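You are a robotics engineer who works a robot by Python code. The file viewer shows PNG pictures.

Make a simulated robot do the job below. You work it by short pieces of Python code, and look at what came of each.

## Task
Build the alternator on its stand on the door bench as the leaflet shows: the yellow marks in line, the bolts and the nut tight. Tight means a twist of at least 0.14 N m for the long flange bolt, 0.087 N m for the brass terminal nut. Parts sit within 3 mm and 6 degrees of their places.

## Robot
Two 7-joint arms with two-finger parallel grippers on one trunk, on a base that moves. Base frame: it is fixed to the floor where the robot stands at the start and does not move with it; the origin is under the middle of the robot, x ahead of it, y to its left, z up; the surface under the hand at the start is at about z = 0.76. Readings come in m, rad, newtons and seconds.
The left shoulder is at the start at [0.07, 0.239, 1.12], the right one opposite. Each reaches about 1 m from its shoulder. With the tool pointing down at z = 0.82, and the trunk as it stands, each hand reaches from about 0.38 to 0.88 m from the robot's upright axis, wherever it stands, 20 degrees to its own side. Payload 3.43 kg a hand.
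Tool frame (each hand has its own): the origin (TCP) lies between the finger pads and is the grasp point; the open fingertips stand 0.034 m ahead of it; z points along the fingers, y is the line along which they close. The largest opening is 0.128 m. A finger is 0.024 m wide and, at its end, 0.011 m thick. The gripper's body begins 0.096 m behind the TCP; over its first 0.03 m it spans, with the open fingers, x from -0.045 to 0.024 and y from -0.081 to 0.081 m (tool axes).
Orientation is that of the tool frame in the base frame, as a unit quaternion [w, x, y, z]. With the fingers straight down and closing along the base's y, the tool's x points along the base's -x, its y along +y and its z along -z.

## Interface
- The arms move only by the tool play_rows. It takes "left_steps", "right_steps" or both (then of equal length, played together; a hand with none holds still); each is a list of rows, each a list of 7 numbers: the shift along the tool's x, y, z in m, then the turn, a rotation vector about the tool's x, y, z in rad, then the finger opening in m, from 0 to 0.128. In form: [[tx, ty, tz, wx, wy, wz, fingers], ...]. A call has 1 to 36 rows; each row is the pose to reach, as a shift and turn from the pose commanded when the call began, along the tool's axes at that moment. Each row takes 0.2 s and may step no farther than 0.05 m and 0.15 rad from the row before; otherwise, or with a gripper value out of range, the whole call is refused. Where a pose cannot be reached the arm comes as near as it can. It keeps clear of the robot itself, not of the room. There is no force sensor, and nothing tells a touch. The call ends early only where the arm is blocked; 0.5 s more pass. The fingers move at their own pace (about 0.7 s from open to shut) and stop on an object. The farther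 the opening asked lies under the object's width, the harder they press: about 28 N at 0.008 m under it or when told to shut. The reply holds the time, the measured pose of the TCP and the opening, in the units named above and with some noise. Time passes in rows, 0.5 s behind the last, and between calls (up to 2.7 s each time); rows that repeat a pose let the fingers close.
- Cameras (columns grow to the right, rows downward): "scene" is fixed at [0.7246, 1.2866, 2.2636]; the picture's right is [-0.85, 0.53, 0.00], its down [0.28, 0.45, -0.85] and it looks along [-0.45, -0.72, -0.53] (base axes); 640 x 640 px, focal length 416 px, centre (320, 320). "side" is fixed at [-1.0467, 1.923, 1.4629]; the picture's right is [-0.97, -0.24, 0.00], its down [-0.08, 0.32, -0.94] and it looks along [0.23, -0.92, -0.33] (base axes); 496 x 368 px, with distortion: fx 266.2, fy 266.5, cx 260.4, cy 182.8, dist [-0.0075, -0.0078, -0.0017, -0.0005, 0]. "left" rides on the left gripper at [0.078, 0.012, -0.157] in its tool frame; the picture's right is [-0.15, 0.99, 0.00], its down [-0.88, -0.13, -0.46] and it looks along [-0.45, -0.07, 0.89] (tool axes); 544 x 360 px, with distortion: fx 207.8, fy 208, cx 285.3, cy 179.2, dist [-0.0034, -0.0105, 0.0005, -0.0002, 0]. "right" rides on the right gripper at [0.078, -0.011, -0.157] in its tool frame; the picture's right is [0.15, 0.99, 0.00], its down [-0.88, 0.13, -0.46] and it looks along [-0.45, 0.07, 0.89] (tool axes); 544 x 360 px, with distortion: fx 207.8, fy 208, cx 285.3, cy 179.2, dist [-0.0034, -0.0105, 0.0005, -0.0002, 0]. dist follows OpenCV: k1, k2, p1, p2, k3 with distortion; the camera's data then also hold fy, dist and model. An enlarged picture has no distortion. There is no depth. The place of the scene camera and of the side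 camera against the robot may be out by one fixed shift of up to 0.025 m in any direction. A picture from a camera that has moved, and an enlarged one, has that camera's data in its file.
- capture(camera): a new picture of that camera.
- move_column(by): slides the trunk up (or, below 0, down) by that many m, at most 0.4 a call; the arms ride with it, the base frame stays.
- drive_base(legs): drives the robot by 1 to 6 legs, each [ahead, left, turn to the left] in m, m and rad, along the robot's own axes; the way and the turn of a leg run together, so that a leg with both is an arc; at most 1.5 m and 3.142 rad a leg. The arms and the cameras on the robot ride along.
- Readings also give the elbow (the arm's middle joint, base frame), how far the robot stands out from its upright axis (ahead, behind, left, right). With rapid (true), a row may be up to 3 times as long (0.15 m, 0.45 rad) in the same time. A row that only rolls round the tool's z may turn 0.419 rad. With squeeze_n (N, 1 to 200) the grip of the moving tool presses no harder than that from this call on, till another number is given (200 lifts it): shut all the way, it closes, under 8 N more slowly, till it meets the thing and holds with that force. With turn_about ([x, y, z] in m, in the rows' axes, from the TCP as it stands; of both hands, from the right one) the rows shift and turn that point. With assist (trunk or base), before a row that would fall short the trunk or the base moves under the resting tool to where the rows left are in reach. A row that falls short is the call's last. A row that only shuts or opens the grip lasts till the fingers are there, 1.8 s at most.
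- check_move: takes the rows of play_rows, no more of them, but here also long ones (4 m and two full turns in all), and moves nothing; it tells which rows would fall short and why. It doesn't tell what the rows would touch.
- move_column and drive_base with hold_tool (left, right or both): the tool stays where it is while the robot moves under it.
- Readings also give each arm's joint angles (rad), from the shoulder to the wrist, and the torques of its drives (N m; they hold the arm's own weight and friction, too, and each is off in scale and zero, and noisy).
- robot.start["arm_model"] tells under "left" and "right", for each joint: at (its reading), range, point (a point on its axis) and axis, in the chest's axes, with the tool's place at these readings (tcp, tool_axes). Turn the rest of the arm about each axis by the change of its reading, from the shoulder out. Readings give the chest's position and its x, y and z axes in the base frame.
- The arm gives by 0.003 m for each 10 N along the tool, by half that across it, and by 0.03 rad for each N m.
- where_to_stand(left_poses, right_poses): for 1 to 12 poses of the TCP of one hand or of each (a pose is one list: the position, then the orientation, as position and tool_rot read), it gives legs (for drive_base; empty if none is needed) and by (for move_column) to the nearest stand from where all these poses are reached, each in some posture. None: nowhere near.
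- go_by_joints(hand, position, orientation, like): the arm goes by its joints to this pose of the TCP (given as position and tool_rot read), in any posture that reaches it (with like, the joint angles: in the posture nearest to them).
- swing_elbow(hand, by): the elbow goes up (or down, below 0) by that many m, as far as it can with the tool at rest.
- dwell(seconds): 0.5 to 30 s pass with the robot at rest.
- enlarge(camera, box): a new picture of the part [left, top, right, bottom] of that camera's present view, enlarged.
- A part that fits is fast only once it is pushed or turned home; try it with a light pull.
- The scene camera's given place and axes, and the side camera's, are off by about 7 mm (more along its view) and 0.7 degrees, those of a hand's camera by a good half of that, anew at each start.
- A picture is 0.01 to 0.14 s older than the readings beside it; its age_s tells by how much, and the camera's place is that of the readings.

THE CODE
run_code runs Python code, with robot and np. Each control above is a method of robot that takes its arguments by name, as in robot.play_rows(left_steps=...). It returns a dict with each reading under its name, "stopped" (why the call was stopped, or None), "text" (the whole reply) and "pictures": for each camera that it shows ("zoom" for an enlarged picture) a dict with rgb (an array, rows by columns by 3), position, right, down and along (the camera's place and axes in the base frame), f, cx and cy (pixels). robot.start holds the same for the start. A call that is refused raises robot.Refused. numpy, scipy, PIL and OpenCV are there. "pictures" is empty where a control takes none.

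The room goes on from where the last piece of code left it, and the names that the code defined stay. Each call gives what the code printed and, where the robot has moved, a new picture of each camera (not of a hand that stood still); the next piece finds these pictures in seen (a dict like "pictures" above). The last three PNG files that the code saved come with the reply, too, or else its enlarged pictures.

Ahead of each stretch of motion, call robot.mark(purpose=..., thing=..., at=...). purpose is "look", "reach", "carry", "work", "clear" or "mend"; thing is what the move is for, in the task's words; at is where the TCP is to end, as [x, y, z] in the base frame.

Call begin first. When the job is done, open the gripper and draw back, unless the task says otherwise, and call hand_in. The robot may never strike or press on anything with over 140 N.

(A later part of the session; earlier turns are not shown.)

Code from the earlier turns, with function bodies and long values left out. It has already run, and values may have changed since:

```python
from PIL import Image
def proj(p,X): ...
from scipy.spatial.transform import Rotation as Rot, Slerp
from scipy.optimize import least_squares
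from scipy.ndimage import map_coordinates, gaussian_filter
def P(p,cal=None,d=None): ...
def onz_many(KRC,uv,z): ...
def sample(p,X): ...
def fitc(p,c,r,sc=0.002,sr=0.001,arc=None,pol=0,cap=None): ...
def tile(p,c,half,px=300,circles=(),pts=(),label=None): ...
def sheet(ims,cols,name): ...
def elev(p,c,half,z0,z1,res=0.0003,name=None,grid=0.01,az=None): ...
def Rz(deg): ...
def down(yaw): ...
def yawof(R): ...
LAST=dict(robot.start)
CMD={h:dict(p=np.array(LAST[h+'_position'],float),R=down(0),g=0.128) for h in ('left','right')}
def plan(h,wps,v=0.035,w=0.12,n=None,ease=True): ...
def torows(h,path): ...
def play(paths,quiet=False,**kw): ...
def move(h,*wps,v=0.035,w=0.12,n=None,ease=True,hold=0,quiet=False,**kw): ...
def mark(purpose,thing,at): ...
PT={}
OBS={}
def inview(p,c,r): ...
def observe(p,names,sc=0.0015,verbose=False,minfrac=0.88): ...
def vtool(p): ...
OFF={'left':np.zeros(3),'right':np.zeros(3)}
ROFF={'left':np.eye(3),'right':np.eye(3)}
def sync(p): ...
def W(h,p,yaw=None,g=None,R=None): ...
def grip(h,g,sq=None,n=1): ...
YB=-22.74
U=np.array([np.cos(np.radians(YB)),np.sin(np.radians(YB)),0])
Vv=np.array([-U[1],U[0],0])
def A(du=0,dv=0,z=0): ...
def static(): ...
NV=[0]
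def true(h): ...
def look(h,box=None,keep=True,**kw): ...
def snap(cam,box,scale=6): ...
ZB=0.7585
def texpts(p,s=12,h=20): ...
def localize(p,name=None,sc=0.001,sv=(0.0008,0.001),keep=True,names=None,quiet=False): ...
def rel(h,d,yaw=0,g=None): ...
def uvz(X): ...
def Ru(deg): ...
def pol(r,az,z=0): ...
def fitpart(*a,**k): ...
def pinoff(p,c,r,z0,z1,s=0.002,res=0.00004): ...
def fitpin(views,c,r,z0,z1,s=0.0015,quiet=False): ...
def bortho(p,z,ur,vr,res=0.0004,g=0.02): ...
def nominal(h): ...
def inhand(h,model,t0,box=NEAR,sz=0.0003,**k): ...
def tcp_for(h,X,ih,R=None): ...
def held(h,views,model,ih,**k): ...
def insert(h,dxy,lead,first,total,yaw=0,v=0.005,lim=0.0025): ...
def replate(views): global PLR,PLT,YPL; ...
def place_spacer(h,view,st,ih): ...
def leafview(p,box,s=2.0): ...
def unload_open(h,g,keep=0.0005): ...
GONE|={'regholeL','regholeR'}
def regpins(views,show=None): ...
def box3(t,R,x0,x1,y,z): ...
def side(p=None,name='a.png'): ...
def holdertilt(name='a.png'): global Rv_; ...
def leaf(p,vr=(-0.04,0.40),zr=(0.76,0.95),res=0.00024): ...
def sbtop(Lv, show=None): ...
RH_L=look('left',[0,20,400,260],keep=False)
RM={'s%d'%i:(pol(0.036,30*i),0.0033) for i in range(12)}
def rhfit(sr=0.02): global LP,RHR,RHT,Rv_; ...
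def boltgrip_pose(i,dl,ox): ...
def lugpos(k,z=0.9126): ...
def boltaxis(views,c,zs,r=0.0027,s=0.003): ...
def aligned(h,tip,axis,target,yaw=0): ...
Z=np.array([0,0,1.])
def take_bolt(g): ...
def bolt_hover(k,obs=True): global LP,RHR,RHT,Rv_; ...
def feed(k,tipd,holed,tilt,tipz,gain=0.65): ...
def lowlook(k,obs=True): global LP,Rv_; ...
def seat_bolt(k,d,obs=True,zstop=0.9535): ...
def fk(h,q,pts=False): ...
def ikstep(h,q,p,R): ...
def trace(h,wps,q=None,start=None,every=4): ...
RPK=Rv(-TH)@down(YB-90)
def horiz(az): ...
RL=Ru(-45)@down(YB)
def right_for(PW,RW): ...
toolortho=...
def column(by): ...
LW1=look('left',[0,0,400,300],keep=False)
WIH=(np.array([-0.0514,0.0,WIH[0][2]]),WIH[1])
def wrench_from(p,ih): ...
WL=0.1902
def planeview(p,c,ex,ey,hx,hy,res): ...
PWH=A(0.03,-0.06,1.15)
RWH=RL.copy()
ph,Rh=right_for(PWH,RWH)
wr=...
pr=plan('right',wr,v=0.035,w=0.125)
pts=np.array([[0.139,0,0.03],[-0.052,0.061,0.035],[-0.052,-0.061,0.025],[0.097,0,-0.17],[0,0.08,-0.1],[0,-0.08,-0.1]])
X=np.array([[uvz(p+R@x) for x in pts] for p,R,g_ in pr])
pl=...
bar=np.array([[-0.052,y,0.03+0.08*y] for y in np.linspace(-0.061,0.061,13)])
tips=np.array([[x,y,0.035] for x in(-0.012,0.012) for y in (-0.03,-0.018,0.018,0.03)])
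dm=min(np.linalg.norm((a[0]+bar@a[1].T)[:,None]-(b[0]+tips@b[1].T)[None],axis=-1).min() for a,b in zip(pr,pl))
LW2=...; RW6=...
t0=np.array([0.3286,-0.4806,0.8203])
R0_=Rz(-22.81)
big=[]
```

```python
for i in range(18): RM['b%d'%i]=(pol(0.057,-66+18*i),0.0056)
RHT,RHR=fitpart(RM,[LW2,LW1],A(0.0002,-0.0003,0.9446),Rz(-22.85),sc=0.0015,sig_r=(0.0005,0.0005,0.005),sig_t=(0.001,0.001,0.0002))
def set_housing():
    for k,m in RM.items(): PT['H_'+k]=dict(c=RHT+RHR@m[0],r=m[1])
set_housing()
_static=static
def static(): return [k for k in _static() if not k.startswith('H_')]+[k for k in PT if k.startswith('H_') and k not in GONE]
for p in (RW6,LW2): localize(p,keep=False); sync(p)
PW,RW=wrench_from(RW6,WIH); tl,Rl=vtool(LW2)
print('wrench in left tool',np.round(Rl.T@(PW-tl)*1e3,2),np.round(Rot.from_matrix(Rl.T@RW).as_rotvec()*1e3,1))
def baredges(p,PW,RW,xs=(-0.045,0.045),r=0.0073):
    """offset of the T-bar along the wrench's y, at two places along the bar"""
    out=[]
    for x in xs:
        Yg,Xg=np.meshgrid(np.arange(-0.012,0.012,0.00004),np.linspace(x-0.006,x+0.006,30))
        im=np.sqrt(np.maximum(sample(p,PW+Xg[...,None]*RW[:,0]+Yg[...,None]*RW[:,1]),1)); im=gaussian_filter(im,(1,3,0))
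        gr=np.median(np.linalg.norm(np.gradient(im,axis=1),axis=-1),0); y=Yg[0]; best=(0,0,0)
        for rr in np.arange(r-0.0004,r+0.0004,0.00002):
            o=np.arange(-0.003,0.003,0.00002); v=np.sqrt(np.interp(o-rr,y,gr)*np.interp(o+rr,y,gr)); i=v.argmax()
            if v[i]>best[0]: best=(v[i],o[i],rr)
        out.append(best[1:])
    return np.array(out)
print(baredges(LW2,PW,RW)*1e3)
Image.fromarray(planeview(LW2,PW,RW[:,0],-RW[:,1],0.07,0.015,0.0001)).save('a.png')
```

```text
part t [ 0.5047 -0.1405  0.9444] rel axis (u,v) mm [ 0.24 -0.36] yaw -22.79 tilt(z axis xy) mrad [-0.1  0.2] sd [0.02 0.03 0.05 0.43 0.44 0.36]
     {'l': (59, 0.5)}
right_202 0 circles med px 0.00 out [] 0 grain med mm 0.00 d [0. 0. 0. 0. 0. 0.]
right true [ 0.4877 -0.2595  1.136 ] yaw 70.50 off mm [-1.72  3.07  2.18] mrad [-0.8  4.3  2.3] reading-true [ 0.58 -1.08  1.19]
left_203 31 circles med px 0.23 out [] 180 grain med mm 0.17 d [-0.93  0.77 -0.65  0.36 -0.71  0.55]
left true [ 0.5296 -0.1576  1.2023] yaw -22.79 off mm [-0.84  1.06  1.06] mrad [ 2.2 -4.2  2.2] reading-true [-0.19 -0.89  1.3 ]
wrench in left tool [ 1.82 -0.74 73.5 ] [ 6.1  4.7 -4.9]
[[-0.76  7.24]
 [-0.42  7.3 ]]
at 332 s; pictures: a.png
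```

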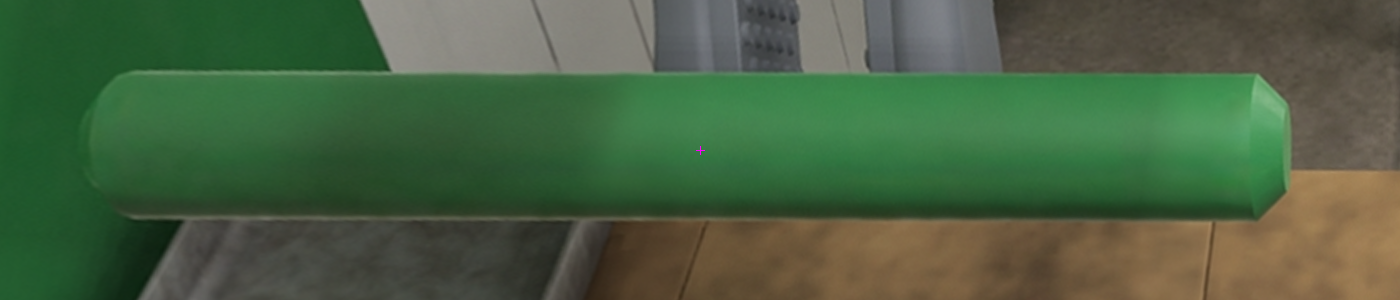

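```python
for k in ['H_b0','H_b3','H_b9','H_b12','H_s0','H_s6']:
    c,r=PT[k]['c'],PT[k]['r']; f=fitc(RW6,c,r,sc=0.006,sr=0.0004)
    print(k,inview(RW6,c,r),None if f is None else (np.round((f['c']-c)*1e3,2),f['r'],f['frac'],f['rms'],f['res']))
Image.fromarray(tile(RW6,RHT,0.09,900,[(PT['H_'+k]['c'],PT['H_'+k]['r']) for k in RM])).save('a.png')
```

```text
H_b0 True (array([-0.18,  5.69,  0.  ]), np.float64(0.005566750167899593), np.float64(1.0), np.float64(4.0495865339470494e-05), np.float64(0.00014400109048093426))
H_b3 True (array([0.21, 5.79, 0.  ]), np.float64(0.0055591434916106046), np.float64(1.0), np.float64(5.410997253093755e-05), np.float64(0.0001601405406740061))
H_b9 True (array([5.99, 1.58, 0.  ]), np.float64(0.005211016876792817), np.float64(0.4647887323943662), np.float64(0.000104470314230801), np.float64(0.00019550800628373135))
H_b12 True (array([-0.34,  7.17,  0.  ]), np.float64(0.005381133746131688), np.float64(1.0), np.float64(8.120966404465263e-05), np.float64(0.0001855780398736497))
H_s0 True (array([0.13, 6.09, 0.  ]), np.float64(0.0031034739196018294), np.float64(1.0), np.float64(3.852822786968218e-05), np.float64(0.00016686541731980193))
H_s6 True (array([-0.43,  6.47,  0.  ]), np.float64(0.0031126784936464837), np.float64(1.0), np.float64(4.733938911094623e-05), np.float64(0.00017169662180173832))
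at 332 s; pictures: a.png
```

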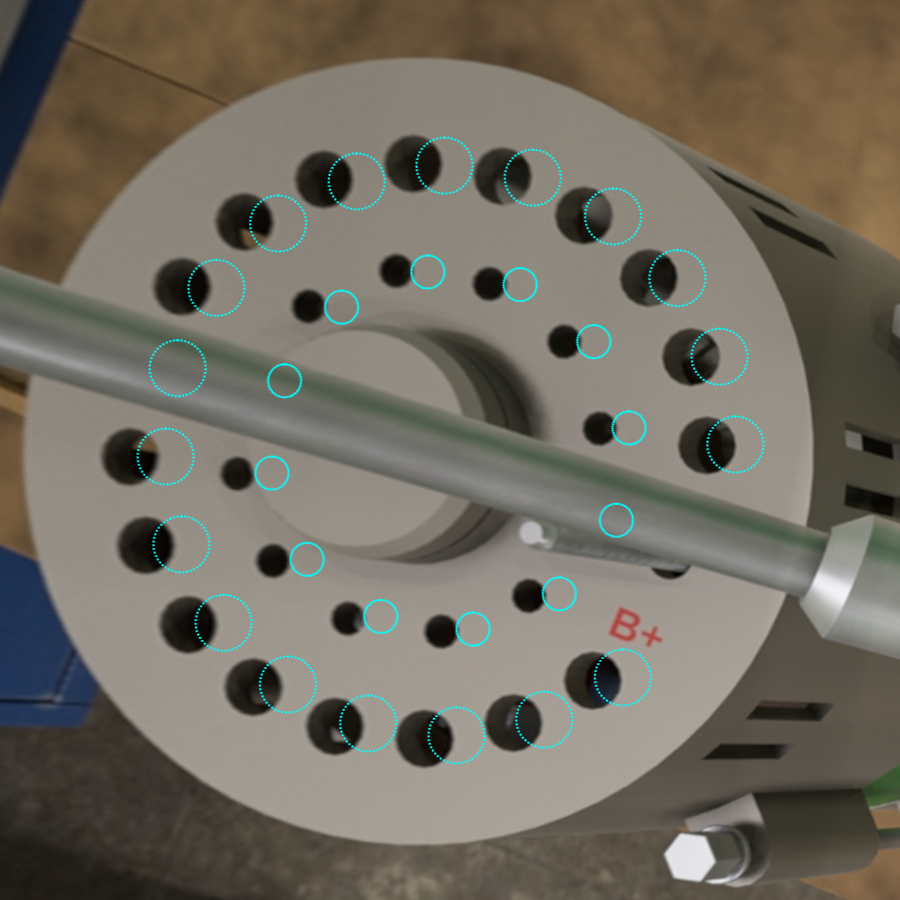

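```python
def loc2(p,sv=(0.002,0.006),sc0=0.007,grain=True,quiet=False):
    """place a hand camera by the rear housing's holes (wide search), then by all landmarks"""
    NV[0]+=1; name=p['name']=p.get('name') or '%s_%d'%(p['cam'],NV[0]); p['d']=np.zeros(6); tp=[]
    for stage in (0,1,2):
        names=[k for k in static() if k.startswith('H_b')] if stage==0 else static()
        ks=observe(p,names,sc=(sc0,0.0015,0.0008)[stage],minfrac=0.85)
        if stage==2 and grain: tp=texpts(p)
        TXp=np.array([a for a,b in tp]).reshape(-1,3); Tuv=np.array([b for a,b in tp]).reshape(-1,2)
        X=np.array([PT[k]['c'] for k in ks]).reshape(-1,3); uv=np.array([OBS[(name,k)] for k in ks]).reshape(-1,2)
        def f(d,rob):
            K,R,C=P(p,d=d); y=(X-C)@R.T@K.T; e1=(y[:,:2]/y[:,2:]-uv).ravel()/0.6
            e2=(onz_many((K,R,C),Tuv,ZB)-TXp)[:,:2].ravel()/0.0002 if len(tp) else np.zeros(0)
            rb=lambda e:np.sign(e)*np.sqrt(2*np.log1p((e/rob)**2/2))*rob**0.5
            return np.r_[rb(e1),rb(e2)*min(1,np.sqrt(15/max(len(tp),1))),d[:3]/sv[0],d[3:]/sv[1]]
        x=p['d']
        for rob in (20,8,3,1): x=least_squares(f,x,x_scale=0.001,args=(rob,)).x
        p['d']=x
        for k in ks: OBS.pop((name,k),None)
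    e=np.linalg.norm(proj(p,X)-uv,axis=1) if ks else np.zeros(1)
    et=np.linalg.norm((onz_many(P(p),Tuv,ZB)-TXp)[:,:2],axis=1)*1e3 if len(tp) else [0]
    if not quiet: print(name,len(ks),'circles med px %.2f'%np.median(e),len(tp),'grain med mm %.2f'%np.median(et),'d',np.round(p['d']*1e3,2))
    return p
def look2(h,box,**k):
    p=snap(h,box); loc2(p,**k); sync(p); return p
for p in (RW6,LW2): loc2(p); sync(p)
PW,RW=wrench_from(RW6,WIH); tl,Rl=vtool(LW2)
print('wrench in left tool',np.round(Rl.T@(PW-tl)*1e3,2),np.round(Rot.from_matrix(Rl.T@RW).as_rotvec()*1e3,1))
print(baredges(LW2,PW,RW)*1e3)
Image.fromarray(planeview(LW2,PW,RW[:,0],-RW[:,1],0.07,0.015,0.0001)).save('a.png')
```

```text
right_202 24 circles med px 0.20 39 grain med mm 0.21 d [-1.63  0.11  2.14 -1.11 -2.55 -2.48]
right true [ 0.4881 -0.2629  1.1341] yaw 70.52 off mm [-1.31 -0.35  0.29] mrad [-2.9  2.7  2.8] reading-true [0.17 2.34 3.08]
left_203 31 circles med px 0.21 180 grain med mm 0.17 d [-0.96  0.81 -0.72  0.38 -0.72  0.56]
left true [ 0.5296 -0.1576  1.2023] yaw -22.79 off mm [-0.84  1.06  1.05] mrad [ 2.2 -4.3  2.1] reading-true [-0.18 -0.88  1.32]
wrench in left tool [ 0.18 -1.47 76.99] [ 7.4  2.7 -3.7]
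[[-0.08  7.36]
 [ 0.14  7.42]]
at 332 s; pictures: a.png
```

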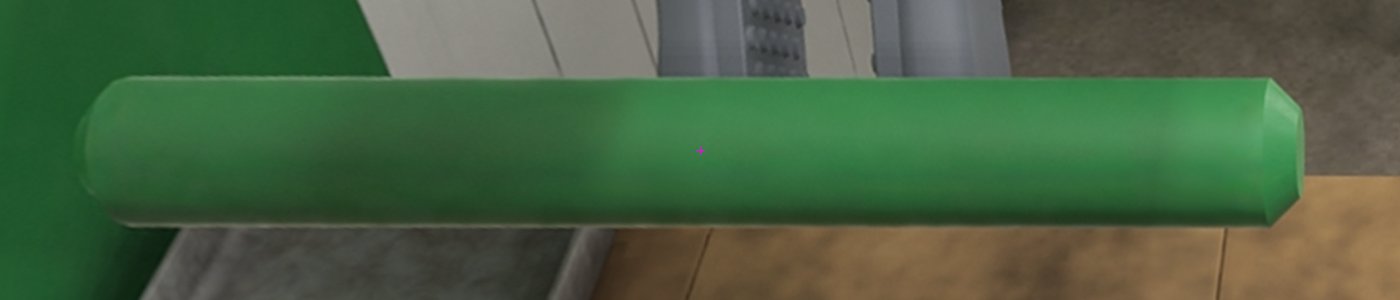

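```python
RWt=RW@Rot.from_rotvec([0,0,0.0024]).as_matrix()
def cmd_for(h,p,R): return np.array(p)-OFF[h],ROFF[h].T@R
pt,Rt_=cmd_for('left',PW-RWt[:,2]*0.005,RWt)
mark('reach','T-wrench',pt+OFF['left'])
move('left',(pt-RWt[:,2]*0.04,Rt_,0.032),(pt,Rt_,0.026),v=0.018)
RW7=look2('right',[0,0,544,240]); LW3=look2('left',[0,0,544,260])
PW,RW=wrench_from(RW7,WIH); tl,Rl=vtool(LW3)
print('wrench in left tool',np.round(Rl.T@(PW-tl)*1e3,2),np.round(Rot.from_matrix(Rl.T@RW).as_rotvec()*1e3,1))
print(baredges(LW3,PW,RW,xs=(0.03,0.05))*1e3)
Image.fromarray(planeview(LW3,PW,RW[:,0],-RW[:,1],0.07,0.025,0.0001)).save('a.png')
```

```text
left p [ 0.5094 -0.2057  1.1539] yaw -22.5 err mm [-1.1  0.7  2.7] mrad [-2.9  3.9  0.5] g 0.0268 
   q [ 1.37  0.12 -1.19  1.62 -1.36  1.24 -2.11] tau [27.55, -2.42, 9.45, 1.41, 0.37, -0.76, 0.09] elbow [0.4898, 0.2593, 1.2112]
right_208 25 circles med px 0.19 40 grain med mm 0.22 d [-1.53  0.2   2.25 -0.99 -2.54 -2.66]
right true [ 0.488  -0.2633  1.1341] yaw 70.51 off mm [-1.44 -0.68  0.29] mrad [-2.5  2.9  2.6] reading-true [0.3  2.47 3.07]
left_209 28 circles med px 0.22 156 grain med mm 0.14 d [ 0.7   1.59 -0.22  0.21 -0.84  0.72]
left true [ 0.5097 -0.2062  1.1521] yaw -22.45 off mm [-0.81  0.17  0.96] mrad [-2.5  2.9  1.6] reading-true [-0.3   0.55  1.79]
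wrench in left tool [0.33 0.27 4.61] [-7.4 -3.4  0.6]
[[0.4  7.32]
 [0.32 7.4 ]]
at 333 s; pictures: scene, left, side, a.png
```

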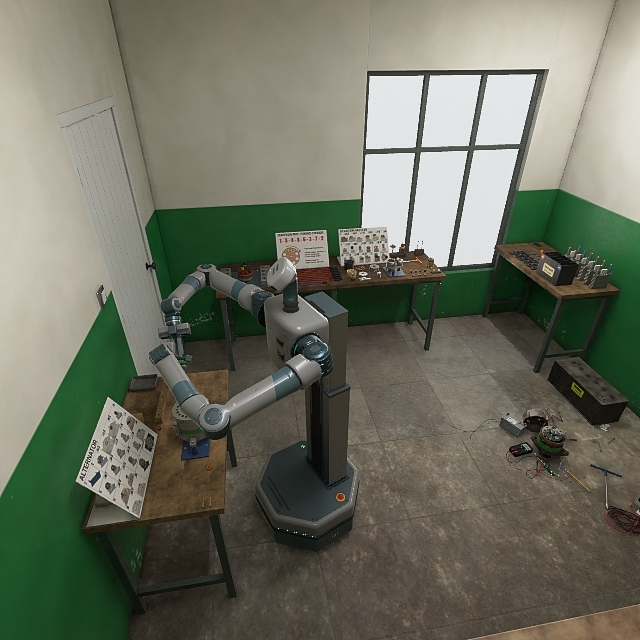

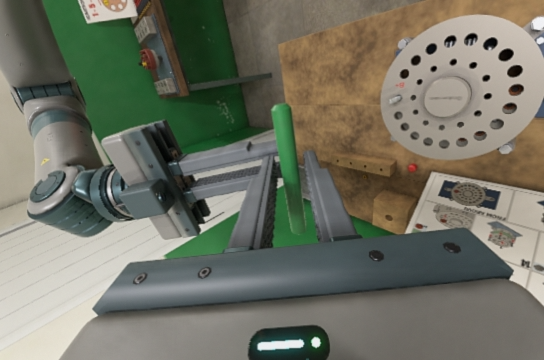

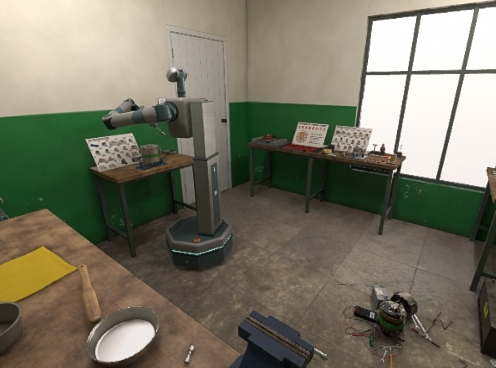

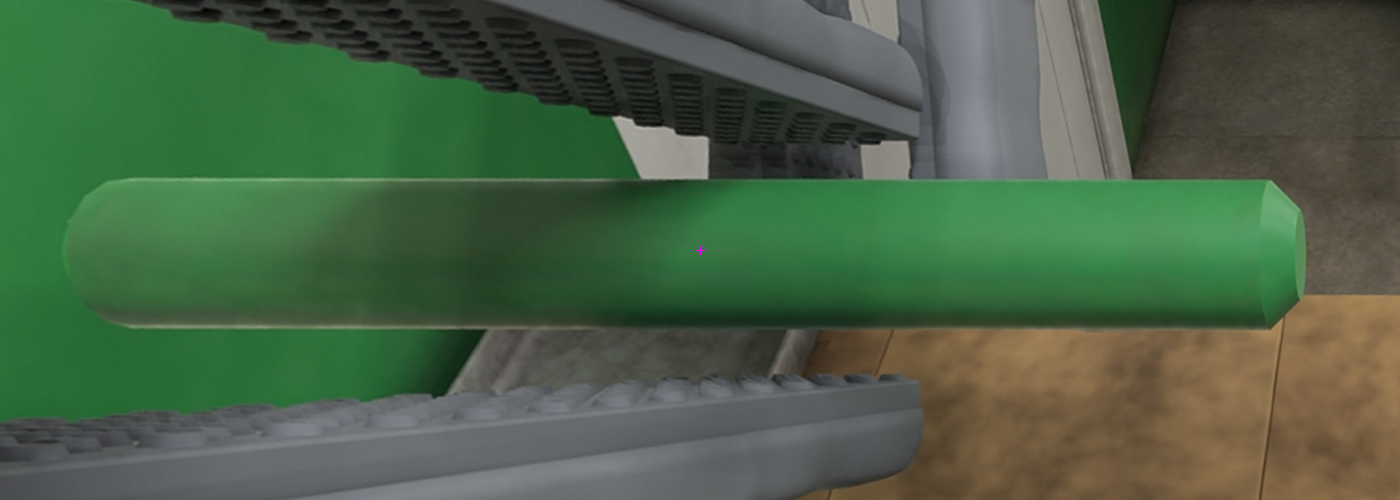

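```python
c_=CMD['left']
play({'left':[(c_['p']+c_['R']@np.array([0.0,0.0003,0]),c_['R']@Rot.from_rotvec([-0.004,-0.0012,0]).as_matrix(),0.019)]},quiet=True)
grip('left',0.0,sq=200)
RW7=look2('right',[0,0,544,240]); LW3=look2('left',[0,0,544,260])
PW,RW=wrench_from(RW7,WIH); tl,Rl=vtool(LW3)
print('wrench in left tool',np.round(Rl.T@(PW-tl)*1e3,2),np.round(Rot.from_matrix(Rl.T@RW).as_rotvec()*1e3,1))
print(baredges(LW3,PW,RW,xs=(0.03,0.05))*1e3); print(LAST['right_gripper_width'])
HAND={h:dict(CMD[h]) for h in CMD}; HANDOFF={h:OFF[h].copy() for h in CMD}
sheet([toolortho(RW7,0.0305,(-0.07,0.14),(-0.03,0.03)),planeview(LW3,PW,RW[:,0],-RW[:,1],0.07,0.025,0.0001)],1,'a.png')
```

```text
left opening 0.0143 t 334.4
right_210 25 circles med px 0.23 43 grain med mm 0.21 d [-1.48  0.34  2.15 -0.99 -2.54 -2.53]
right true [ 0.4885 -0.2632  1.134 ] yaw 70.41 off mm [-0.9  -0.61  0.16] mrad [-2.1  4.   0.9] reading-true [0.26 2.4  3.1 ]
left_211 28 circles med px 0.24 193 grain med mm 0.15 d [-0.96  0.37  0.46  0.71 -0.62  1.  ]
left true [ 0.5103 -0.2058  1.152 ] yaw -22.50 off mm [-0.26  0.4   1.04] mrad [ 3.1  2.6 -1.2] reading-true [0.36 0.22 1.92]
wrench in left tool [ 0.16 -0.02  4.86] [ 2.  -3.5  0.3]
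[[0.1 7.3]
 [0.  7.4]]
0.0135
at 334 s; pictures: scene, left, side, a.png
```

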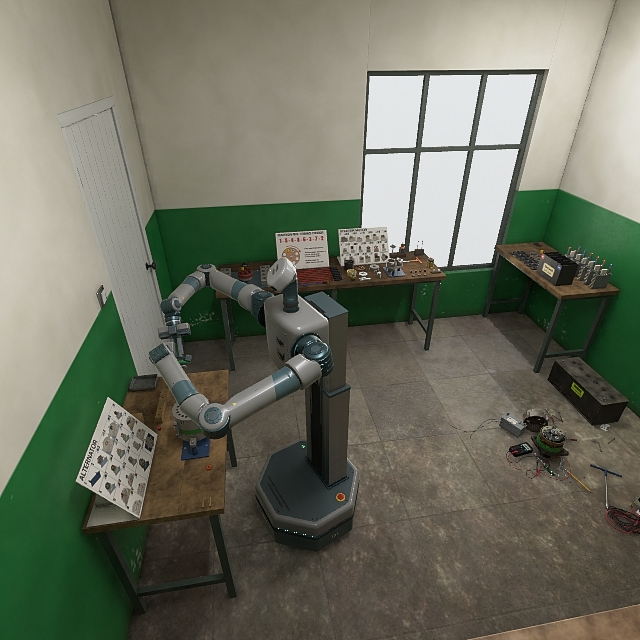

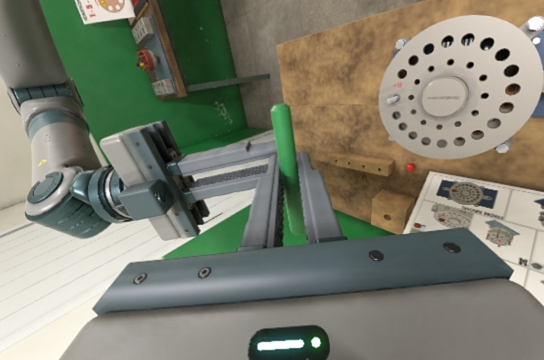

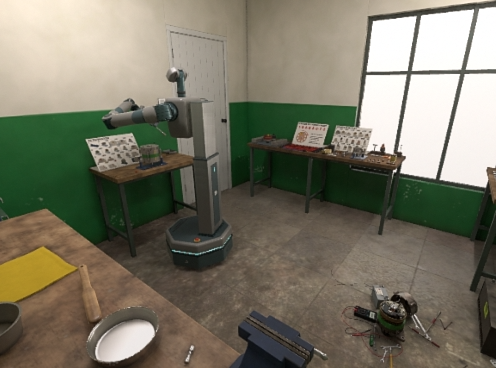

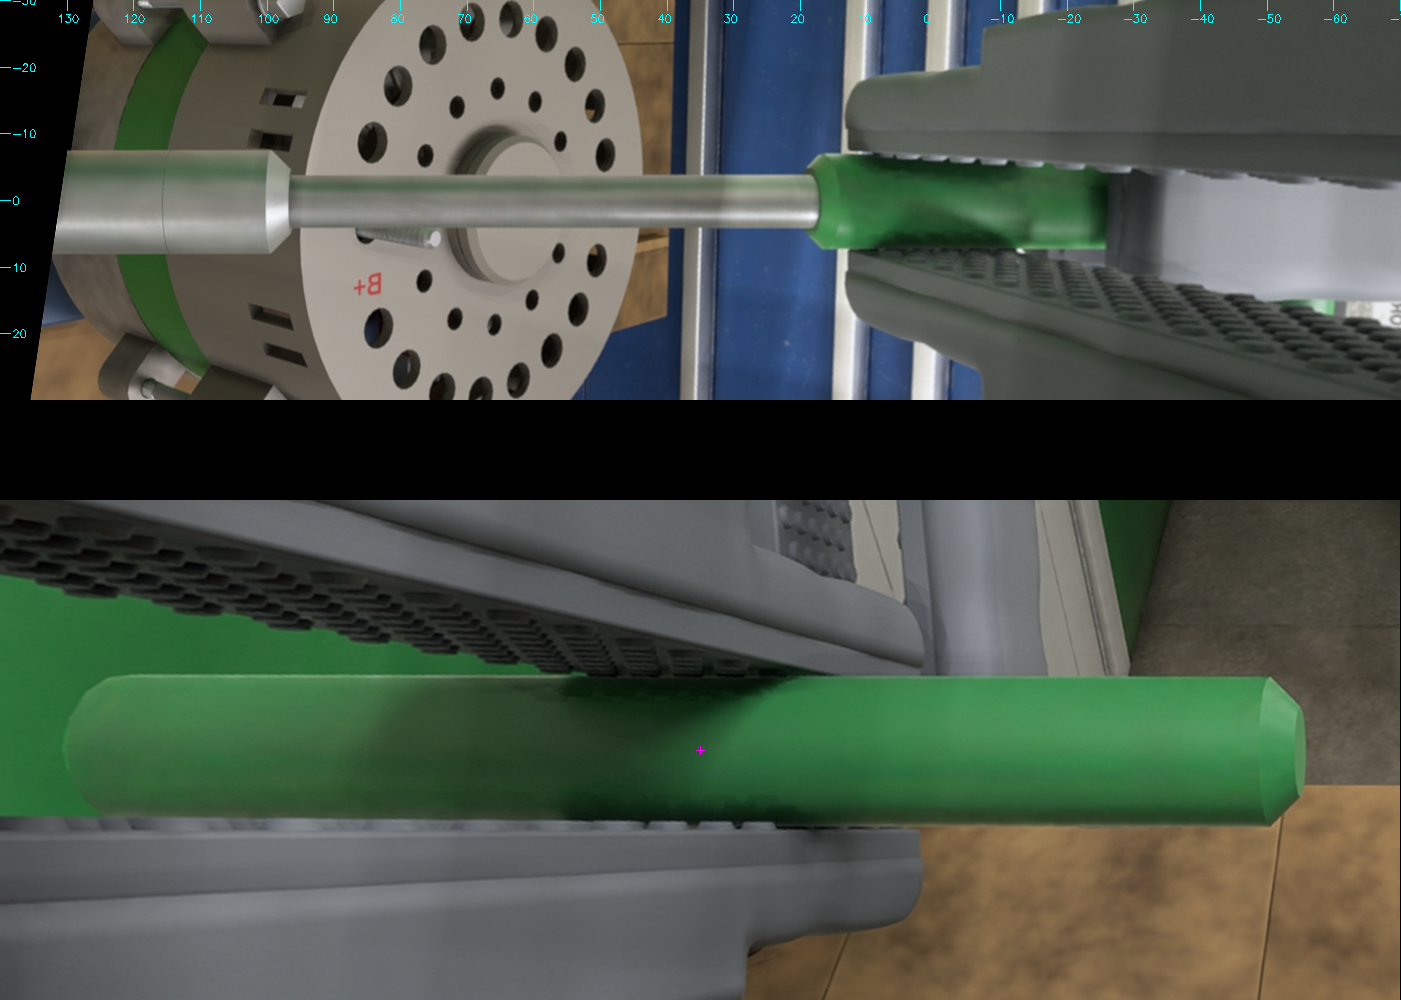

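```python
r=robot.capture(camera='left'); print({k:r[k] for k in r if k not in('pictures','text')})
for h in CMD: print(h,np.round(uvz(CMD[h]['p']),4),CMD[h]['g'],np.round(OFF[h]*1e3,2))
WIL=(Rl.T@(PW-tl),Rl.T@RW); print('socket end in left tool',np.round((WIL[0]+WIL[1][:,2]*WL)*1e3,2))
```

```text
{'stopped': None, 'taken': ''}
left [ 0.0311 -0.0587  1.1509] 0.0 [-0.26  0.4   1.04]
right [ 0.0333 -0.1189  1.1338] 0.0 [-0.9  -0.61  0.16]
socket end in left tool [ -0.5   -0.4  195.06]
at 334 s; pictures: none, as the robot has not moved
```

```python
SOCK=np.array([-0.0005,-0.0004,0.1951])
def head(k,z=0.9238): return np.r_[PT['A_lug'+k]['c'][:2],z]
def wpose(k,z,dl): R=down(YB+dl); return head(k,z)-R@SOCK,R
OBSR=(A(0,-0.19,1.055),Ru(45)@down(YB-270))
mark('clear','T-wrench',OBSR[0])
grip('right',0.03,n=2)
nominal('left'); OFF['right']=np.array([-0.001,0.0,0.001])
pf,Rf=wpose('FR',0.958,135)
pl=plan('left',[W('left',A(0.015,-0.06,1.168),R=Ru(-27)@down(YB+30)),W('left',A(-0.035,-0.07,1.178),R=Ru(-7)@down(YB+88)),W('left',pf,R=Rf)],v=0.03,w=0.135)
c_=CMD['right']
pr=plan('right',[(c_['p']-c_['R'][:,2]*0.04,None,None),W('right',A(0.01,-0.19,1.11),R=OBSR[1],g=0.015),W('right',OBSR[0],R=OBSR[1],g=0.01)],n=len(pl))
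shaft=np.array([[0,0,z] for z in np.linspace(0.04,0.195,16)]+[[x,0,0.005] for x in np.linspace(-0.06,0.06,9)])
fing=np.array([[x,y,z] for x in(-0.012,0.012) for y in (-0.015,0.015) for z in (0.035,0.01,-0.03)])
print([round(float(np.linalg.norm((a[0]+fing@a[1].T)[:,None]-(b[0]+shaft@b[1].T)[None],axis=-1).min()),3) for a,b in zip(pr,pl)])
print(np.round([uvz(b[0]+b[1]@SOCK) for b in pl[::2]],3))
print(robot.check_move(right_steps=torows('right',pr[:36]),left_steps=torows('left',pl[:36]))['text'])
```

```text
right opening 0.0297 t 335.2
[0.015, 0.014, 0.015, 0.02, 0.028, 0.035, 0.04, 0.045, 0.049, 0.054, 0.058, 0.062, 0.067, 0.072, 0.077, 0.081, 0.083, 0.086, 0.09, 0.093, 0.096, 0.099, 0.101, 0.103, 0.103, 0.104]
[[ 0.031 -0.196  1.013]
 [ 0.032 -0.186  1.007]
 [ 0.027 -0.167  0.998]
 [ 0.017 -0.149  0.992]
 [ 0.014 -0.135  0.989]
 [ 0.004 -0.123  0.987]
 [-0.01  -0.113  0.985]
 [-0.026 -0.1    0.983]
 [-0.037 -0.09   0.981]
 [-0.045 -0.082  0.975]
 [-0.052 -0.074  0.967]
 [-0.058 -0.067  0.96 ]
 [-0.061 -0.064  0.957]]
every row is in reach
at 335 s; pictures: scene, right, side
```

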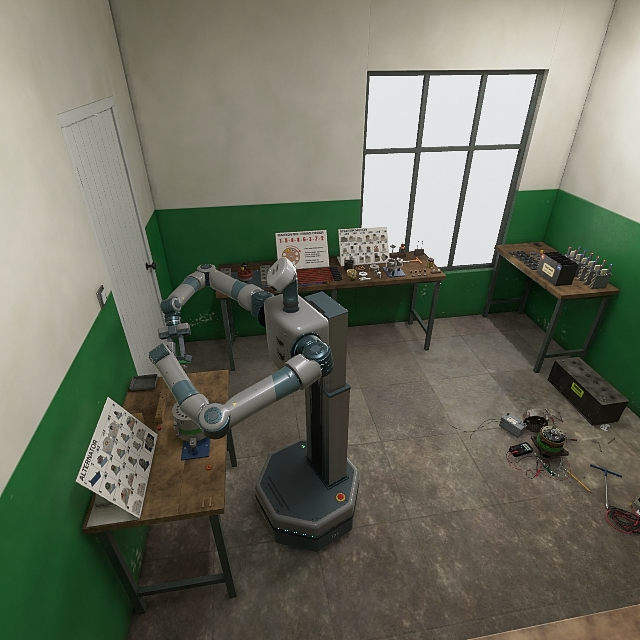

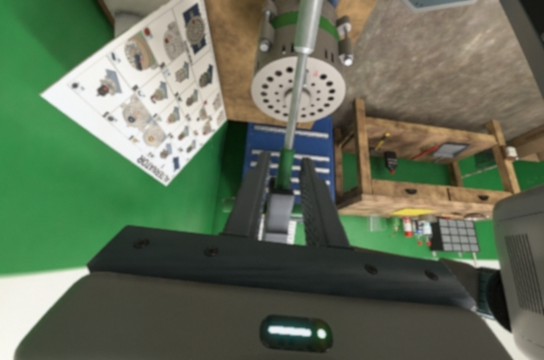

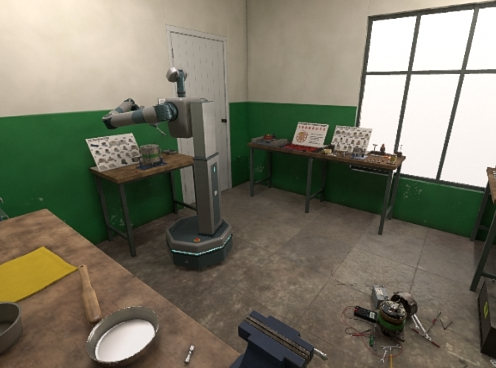

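```python
def cyledges(p,c,axis,r,s0,s1,s=0.003,res=0.00004):
    """sideways offset of a cylinder (through c, along axis, stretch s0..s1) as seen from p: unit vector e, offset, radius, score"""
    C=P(p)[2]; m=c+axis*(s0+s1)/2; e=np.cross(m-C,axis); e/=np.linalg.norm(e)
    t=np.arange(-r-s-0.001,r+s+0.001,res); T,S=np.meshgrid(t,np.linspace(s0,s1,40))
    im=np.sqrt(np.maximum(sample(p,c+T[...,None]*e+S[...,None]*axis),1)); foot=np.linalg.norm(m-C)/p['f']
    im=gaussian_filter(im,(1,0.6*foot/res,0)); g_=np.median(np.linalg.norm(np.gradient(im,axis=1),axis=-1),0); best=None
    for rr in np.arange(r-0.00025,r+0.00025,res/2):
        o=np.arange(-s,s,res/2); v=np.sqrt(np.interp(o-rr,t,g_)*np.interp(o+rr,t,g_)); i=v.argmax()
        if best is None or v[i]>best[0]: best=(v[i],o[i],rr)
    return e,best[1],best[2],best[0]/np.median(g_)
SOBS=[]
def sockobs(pr_,pl_,segs=((0.0078,-0.035,-0.010),(0.004,-0.075,-0.05),(0.004,-0.115,-0.09)),add=True):
    tl,Rl=vtool(pl_); end=tl+Rl@SOCK; ax=Rl@(SOCK-WIL[0]); ax/=np.linalg.norm(ax); out=[]
    for r,s0,s1 in segs:
        e,o,rr,sc=cyledges(pr_,end,ax,r,s0,s1); out.append((e,o))
        print('   seg %.0f: e in tool'%((s0+s1)*500),np.round(Rl.T@e,2),'e(u,v)',np.round([e@U,e@Vv],2),'off %.2f r %.2f sc %.1f'%(o*1e3,rr*1e3,sc))
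    return out
RW8=look2('right',[0,0,544,240]); LW4=look2('left',[0,0,544,260]); sockobs(RW8,LW4)
mark('carry','T-wrench',pf)
nominal('left')
play({'right':pr,'left':pl})
OB=[150,0,420,170]
Ro=look2('right',OB); Lo=look2('left',[130,0,440,230]); sockobs(Ro,Lo)
tl,Rl=vtool(Lo); print('socket - head mm',np.round((uvz(tl+Rl@SOCK)-uvz(head('FR')))*1e3,2))
Image.fromarray(elev(Ro,head('FR'),0.025,0.89,1.0,res=0.0001,grid=0.005)).save('a.png')
```

```text
right_212 23 circles med px 0.19 38 grain med mm 0.24 d [-1.52  0.22  2.21 -0.95 -2.55 -2.6 ]
right true [ 0.4886 -0.2625  1.1339] yaw 70.42 off mm [-0.83  0.09  0.08] mrad [-1.1  5.1  1. ] reading-true [-0.11  2.3   1.28]
left_213 28 circles med px 0.21 184 grain med mm 0.14 d [-2.17  0.33 -0.55  0.16 -1.83  0.24]
left true [ 0.5102 -0.2058  1.1511] yaw -22.36 off mm [-0.39  0.42  0.18] mrad [5.3 2.  1. ] reading-true [-0.7  -0.09  2.38]
   seg -23: e in tool [ 0.99 -0.14  0.  ] e(u,v) [-0.99 -0.1 ] off 0.98 r 7.79 sc 15.9
   seg -62: e in tool [ 0.99 -0.14  0.  ] e(u,v) [-0.99 -0.1 ] off 0.82 r 3.93 sc 5.8
   seg -103: e in tool [ 0.99 -0.14  0.  ] e(u,v) [-0.99 -0.1 ] off 0.56 r 4.01 sc 16.8
right p [ 0.4314 -0.3131  1.0564] yaw 67.2 err mm [-0.8  2.2  2.4] mrad [ 3.3  4.3 -1.8] g 0.0111 
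   q [ 1.52  1.58 -1.7   2.33 -1.25  0.74  2.5 ] tau [6.53, 3.33, 6.56, 0.53, 0.09, -0.66, 0.06] elbow [0.0958, -0.6653, 1.2734]
left p [ 0.4211 -0.1762  1.1542] yaw 112.0 err mm [-2.  -0.9  2.9] mrad [-1.7  1.1 -4.3] g 0.0143 
   q [ 1.93 -0.11 -1.62  1.73 -1.23  1.42  0.62] tau [24.53, 3.21, 9.58, -4.03, 0.15, 0.12, 0.09] elbow [0.4653, 0.1639, 1.4307]
right_214 16 circles med px 0.18 89 grain med mm 0.14 d [-1.43  0.8   3.06  0.23 -1.93 -0.84]
right true [ 0.4307 -0.3151  1.0542] yaw 67.12 off mm [-1.46  0.13  0.16] mrad [ 1.6  2.7 -2.5] reading-true [0.66 2.05 2.24]
left_215 32 circles med px 0.13 176 grain med mm 0.20 d [ 0.41  3.37  0.67  0.07 -1.46  0.04]
left true [ 0.4226 -0.1766  1.1522] yaw 112.09 off mm [-0.44 -1.29  0.86] mrad [ 1.  -0.1 -2.9] reading-true [-1.52  0.43  2.04]
   seg -23: e in tool [-0.52  0.86 -0.  ] e(u,v) [-0.97 -0.24] off 0.02 r 7.87 sc 16.9
code156:10: RuntimeWarning: invalid value encountered in scalar divide
  return e,best[1],best[2],best[0]/np.median(g_)
   seg -62: e in tool [-0.52  0.86 -0.  ] e(u,v) [-0.97 -0.24] off -3.00 r 3.75 sc nan
   seg -103: e in tool [-0.52  0.86 -0.  ] e(u,v) [-0.97 -0.24] off -3.00 r 3.75 sc nan
socket - head mm [ 1.01 -1.43 33.26]
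at 341 s; pictures: scene, right, left, side, a.png
```

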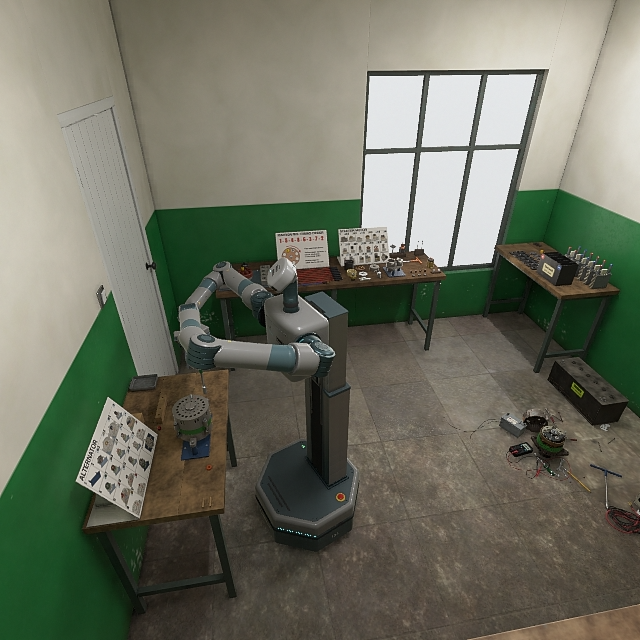

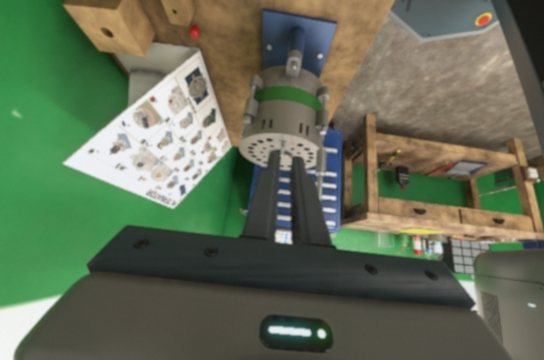

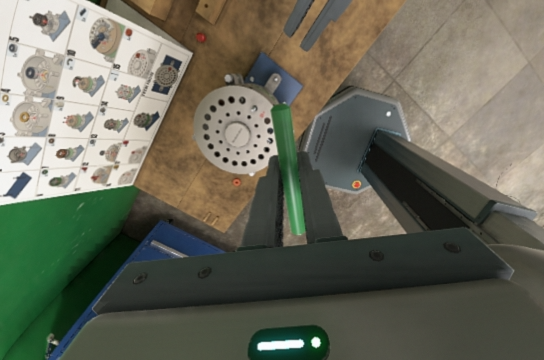

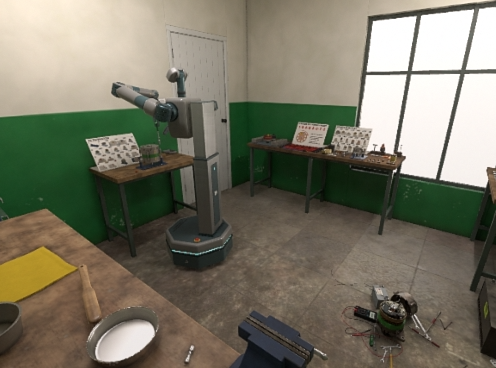

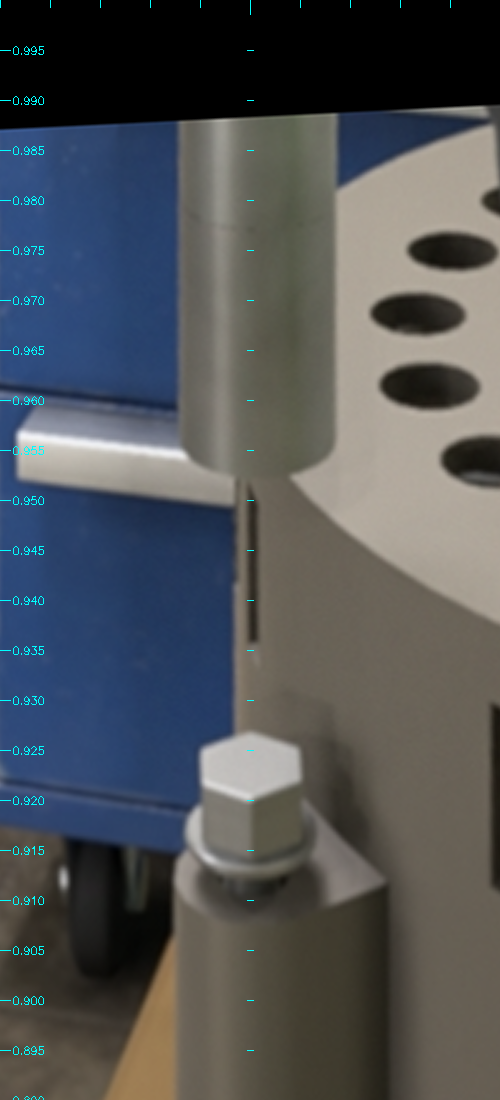

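```python
SOCK=np.array([0.00066,0.00033,0.1951])
def sock_true(p): tl,Rl=vtool(p); return tl+Rl@SOCK
def wcmd(k,z,dl,d=(0,0)):
    """command that puts the socket's end over bolt k, by the offsets last seen"""
    R=down(YB+dl); Rc=Rot.from_rotvec(Rot.from_matrix(ROFF['left']).as_rotvec()*[1,1,0]).as_matrix()
    return head(k,z)+(d[0]*U+d[1]*Vv)*1e-3-Rc@R@SOCK-OFF['left'],R,None
def wlook(k,show=True,zr=(0.90,0.96)):
    global Ro,Lo
    Ro=look2('right',[170,20,400,200],quiet=True); Lo=look2('left',[130,0,440,230],quiet=True)
    o=sockobs(Ro,Lo,segs=((0.0078,-0.03,-0.012),))
    d=(uvz(sock_true(Lo))-uvz(head(k)))*1e3; tl,Rl=vtool(Lo)
    print('socket - head mm',np.round(d,2),'dl %.1f'%((yawof(Rl)-YB)%360),'q7',LAST['left_joint angles'][6],'tau7',LAST['left_joint torques'][6])
    if show: Image.fromarray(elev(Ro,head(k),0.02,zr[0],zr[1],res=0.00006,grid=0.005)).save('a.png')
    return d
print(np.round((uvz(sock_true(Lo))-uvz(head('FR')))*1e3,2))
mark('carry','T-wrench',wpose('FR',0.927,225)[0])
move('left',wcmd('FR',0.952,215),wcmd('FR',0.945,225),wcmd('FR',0.927,225),v=0.008,w=0.14)
wlook('FR')
```

```text
[ 1.31 -2.77 33.26]
left p [ 0.4215 -0.1731  1.124 ] yaw -157.7 err mm [-0.6 -0.1  2.8] mrad [0.8 6.3 0. ] g 0.0143 
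   q [ 2.08 -0.14 -1.83  1.76 -1.1   1.18  2.12] tau [22.7, 4.95, 8.61, -4.46, -0.1, -0.13, 0.01] elbow [0.4407, 0.1486, 1.476]
right true [ 0.4305 -0.3153  1.0541] yaw 67.10 off mm [-1.73 -0.03  0.06] mrad [ 1.7  3.3 -2.8] reading-true [0.72 2.11 2.34]
left true [ 0.4222 -0.1734  1.1232] yaw -157.77 off mm [ 0.11 -0.43  1.94] mrad [ 2.2  6.2 -0.4] reading-true [-0.74  0.29  0.82]
   seg -21: e in tool [-0.86 -0.52  0.  ] e(u,v) [-0.97 -0.24] off 0.06 r 7.81 sc 19.9
socket - head mm [-1.06  0.75  4.27] dl 225.0 q7 2.122 tau7 0.01
at 348 s; pictures: scene, left, side, a.png
```

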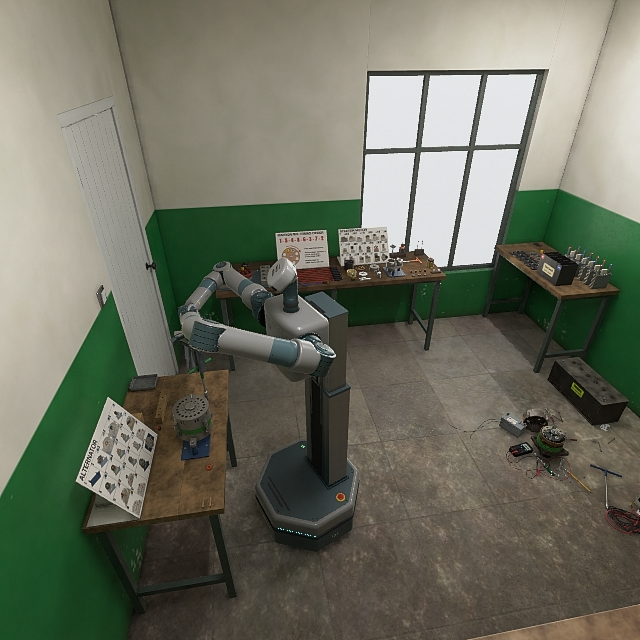

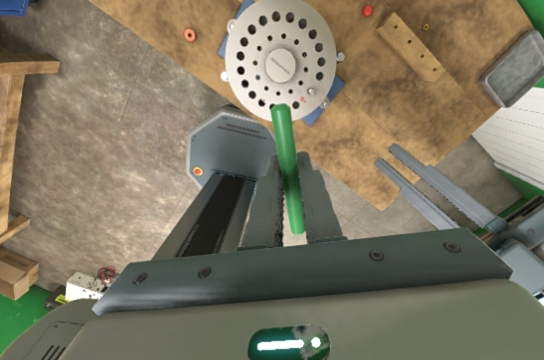

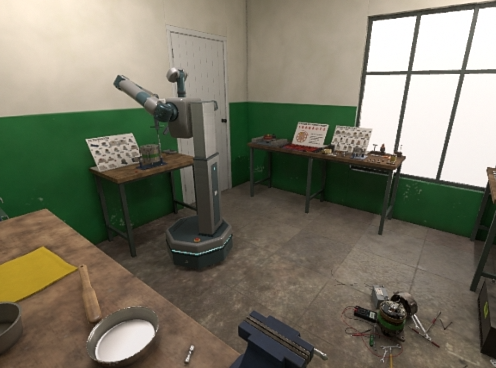

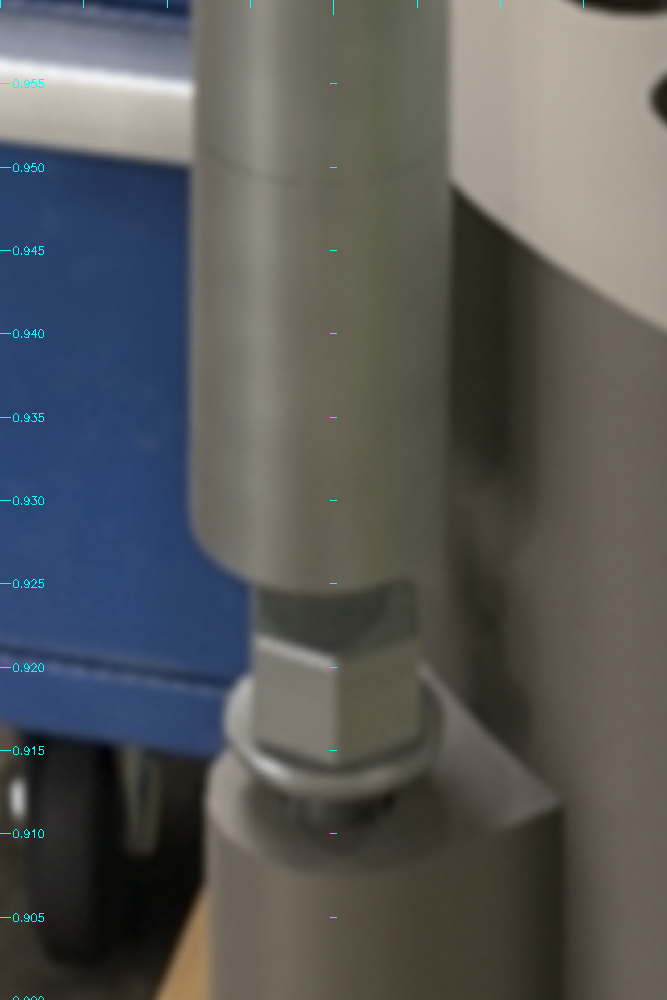

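```python
def nudge(d,dz,yaw=0,n=2):
    dd=(d[0]*U+d[1]*Vv+dz*Z)*1e-3
    move('left',rel('left',dd,yaw),n=n,ease=False,quiet=True)
mark('carry','T-wrench',true('left')-0.003*Z)
nudge((0.7,-0.42),-3.0); wlook('FR')
```

```text
right true [ 0.4305 -0.3154  1.054 ] yaw 67.10 off mm [-1.69 -0.1   0.05] mrad [ 1.8  3.3 -2.8] reading-true [0.69 2.18 2.35]
left true [ 0.4227 -0.1735  1.1197] yaw -157.78 off mm [0.1  0.14 1.5 ] mrad [ 2.   6.3 -0.7] reading-true [-0.61 -0.83  0.16]
   seg -21: e in tool [-0.86 -0.52  0.  ] e(u,v) [-0.97 -0.24] off 0.06 r 7.85 sc 15.4
socket - head mm [-0.59  0.81  0.84] dl 225.0 q7 2.124 tau7 0.06
at 348 s; pictures: scene, left, side, a.png
```

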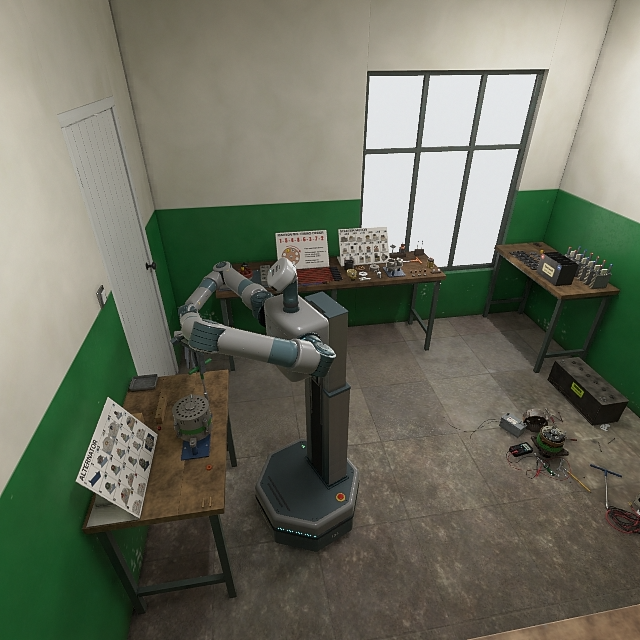

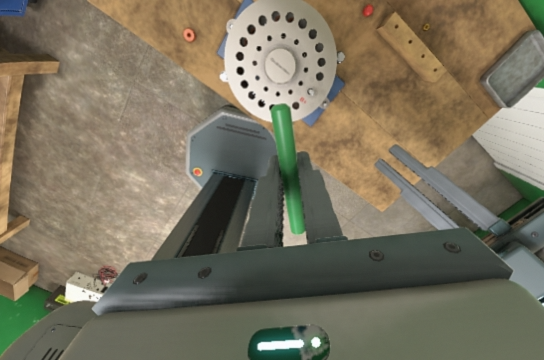

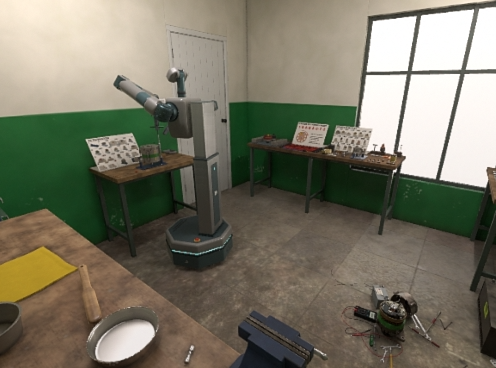

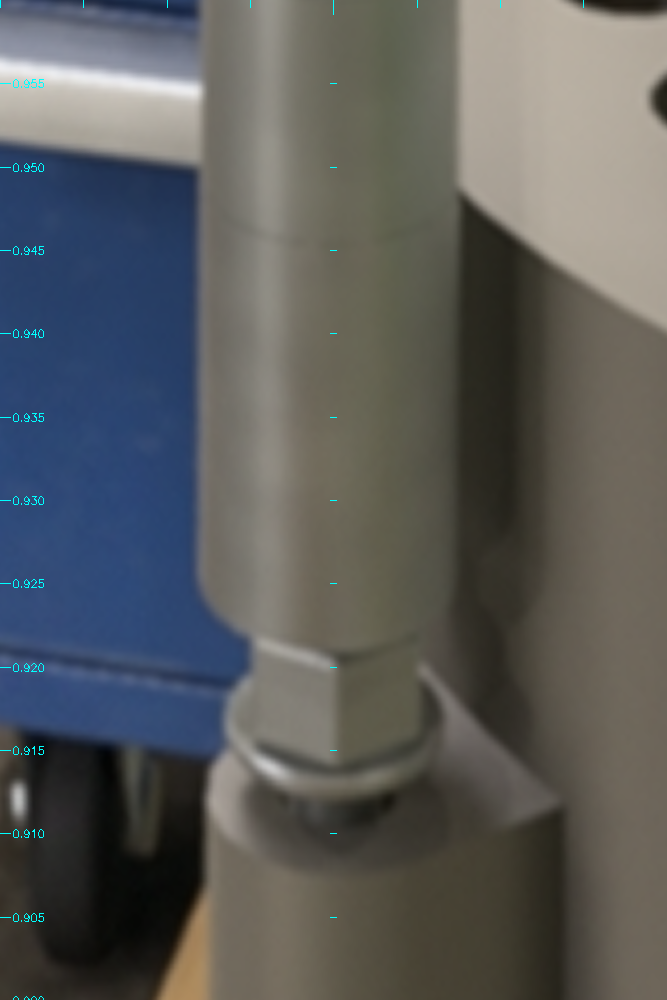

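```python
nudge((0.55,-0.65),-0.2,n=1); wlook('FR')
```

```text
right true [ 0.4304 -0.3152  1.0541] yaw 67.10 off mm [-1.8   0.03  0.1 ] mrad [ 1.7  3.2 -2.8] reading-true [0.7  2.05 2.3 ]
left true [ 0.423  -0.1738  1.1193] yaw -157.77 off mm [0.12 0.59 1.29] mrad [ 1.8  6.3 -0.5] reading-true [-0.49 -0.97  0.17]
   seg -21: e in tool [-0.85 -0.52  0.  ] e(u,v) [-0.97 -0.24] off 0.04 r 7.85 sc 15.0
socket - head mm [-0.17  0.57  0.43] dl 225.0 q7 2.122 tau7 0.04
at 349 s; pictures: scene, side, a.png
```

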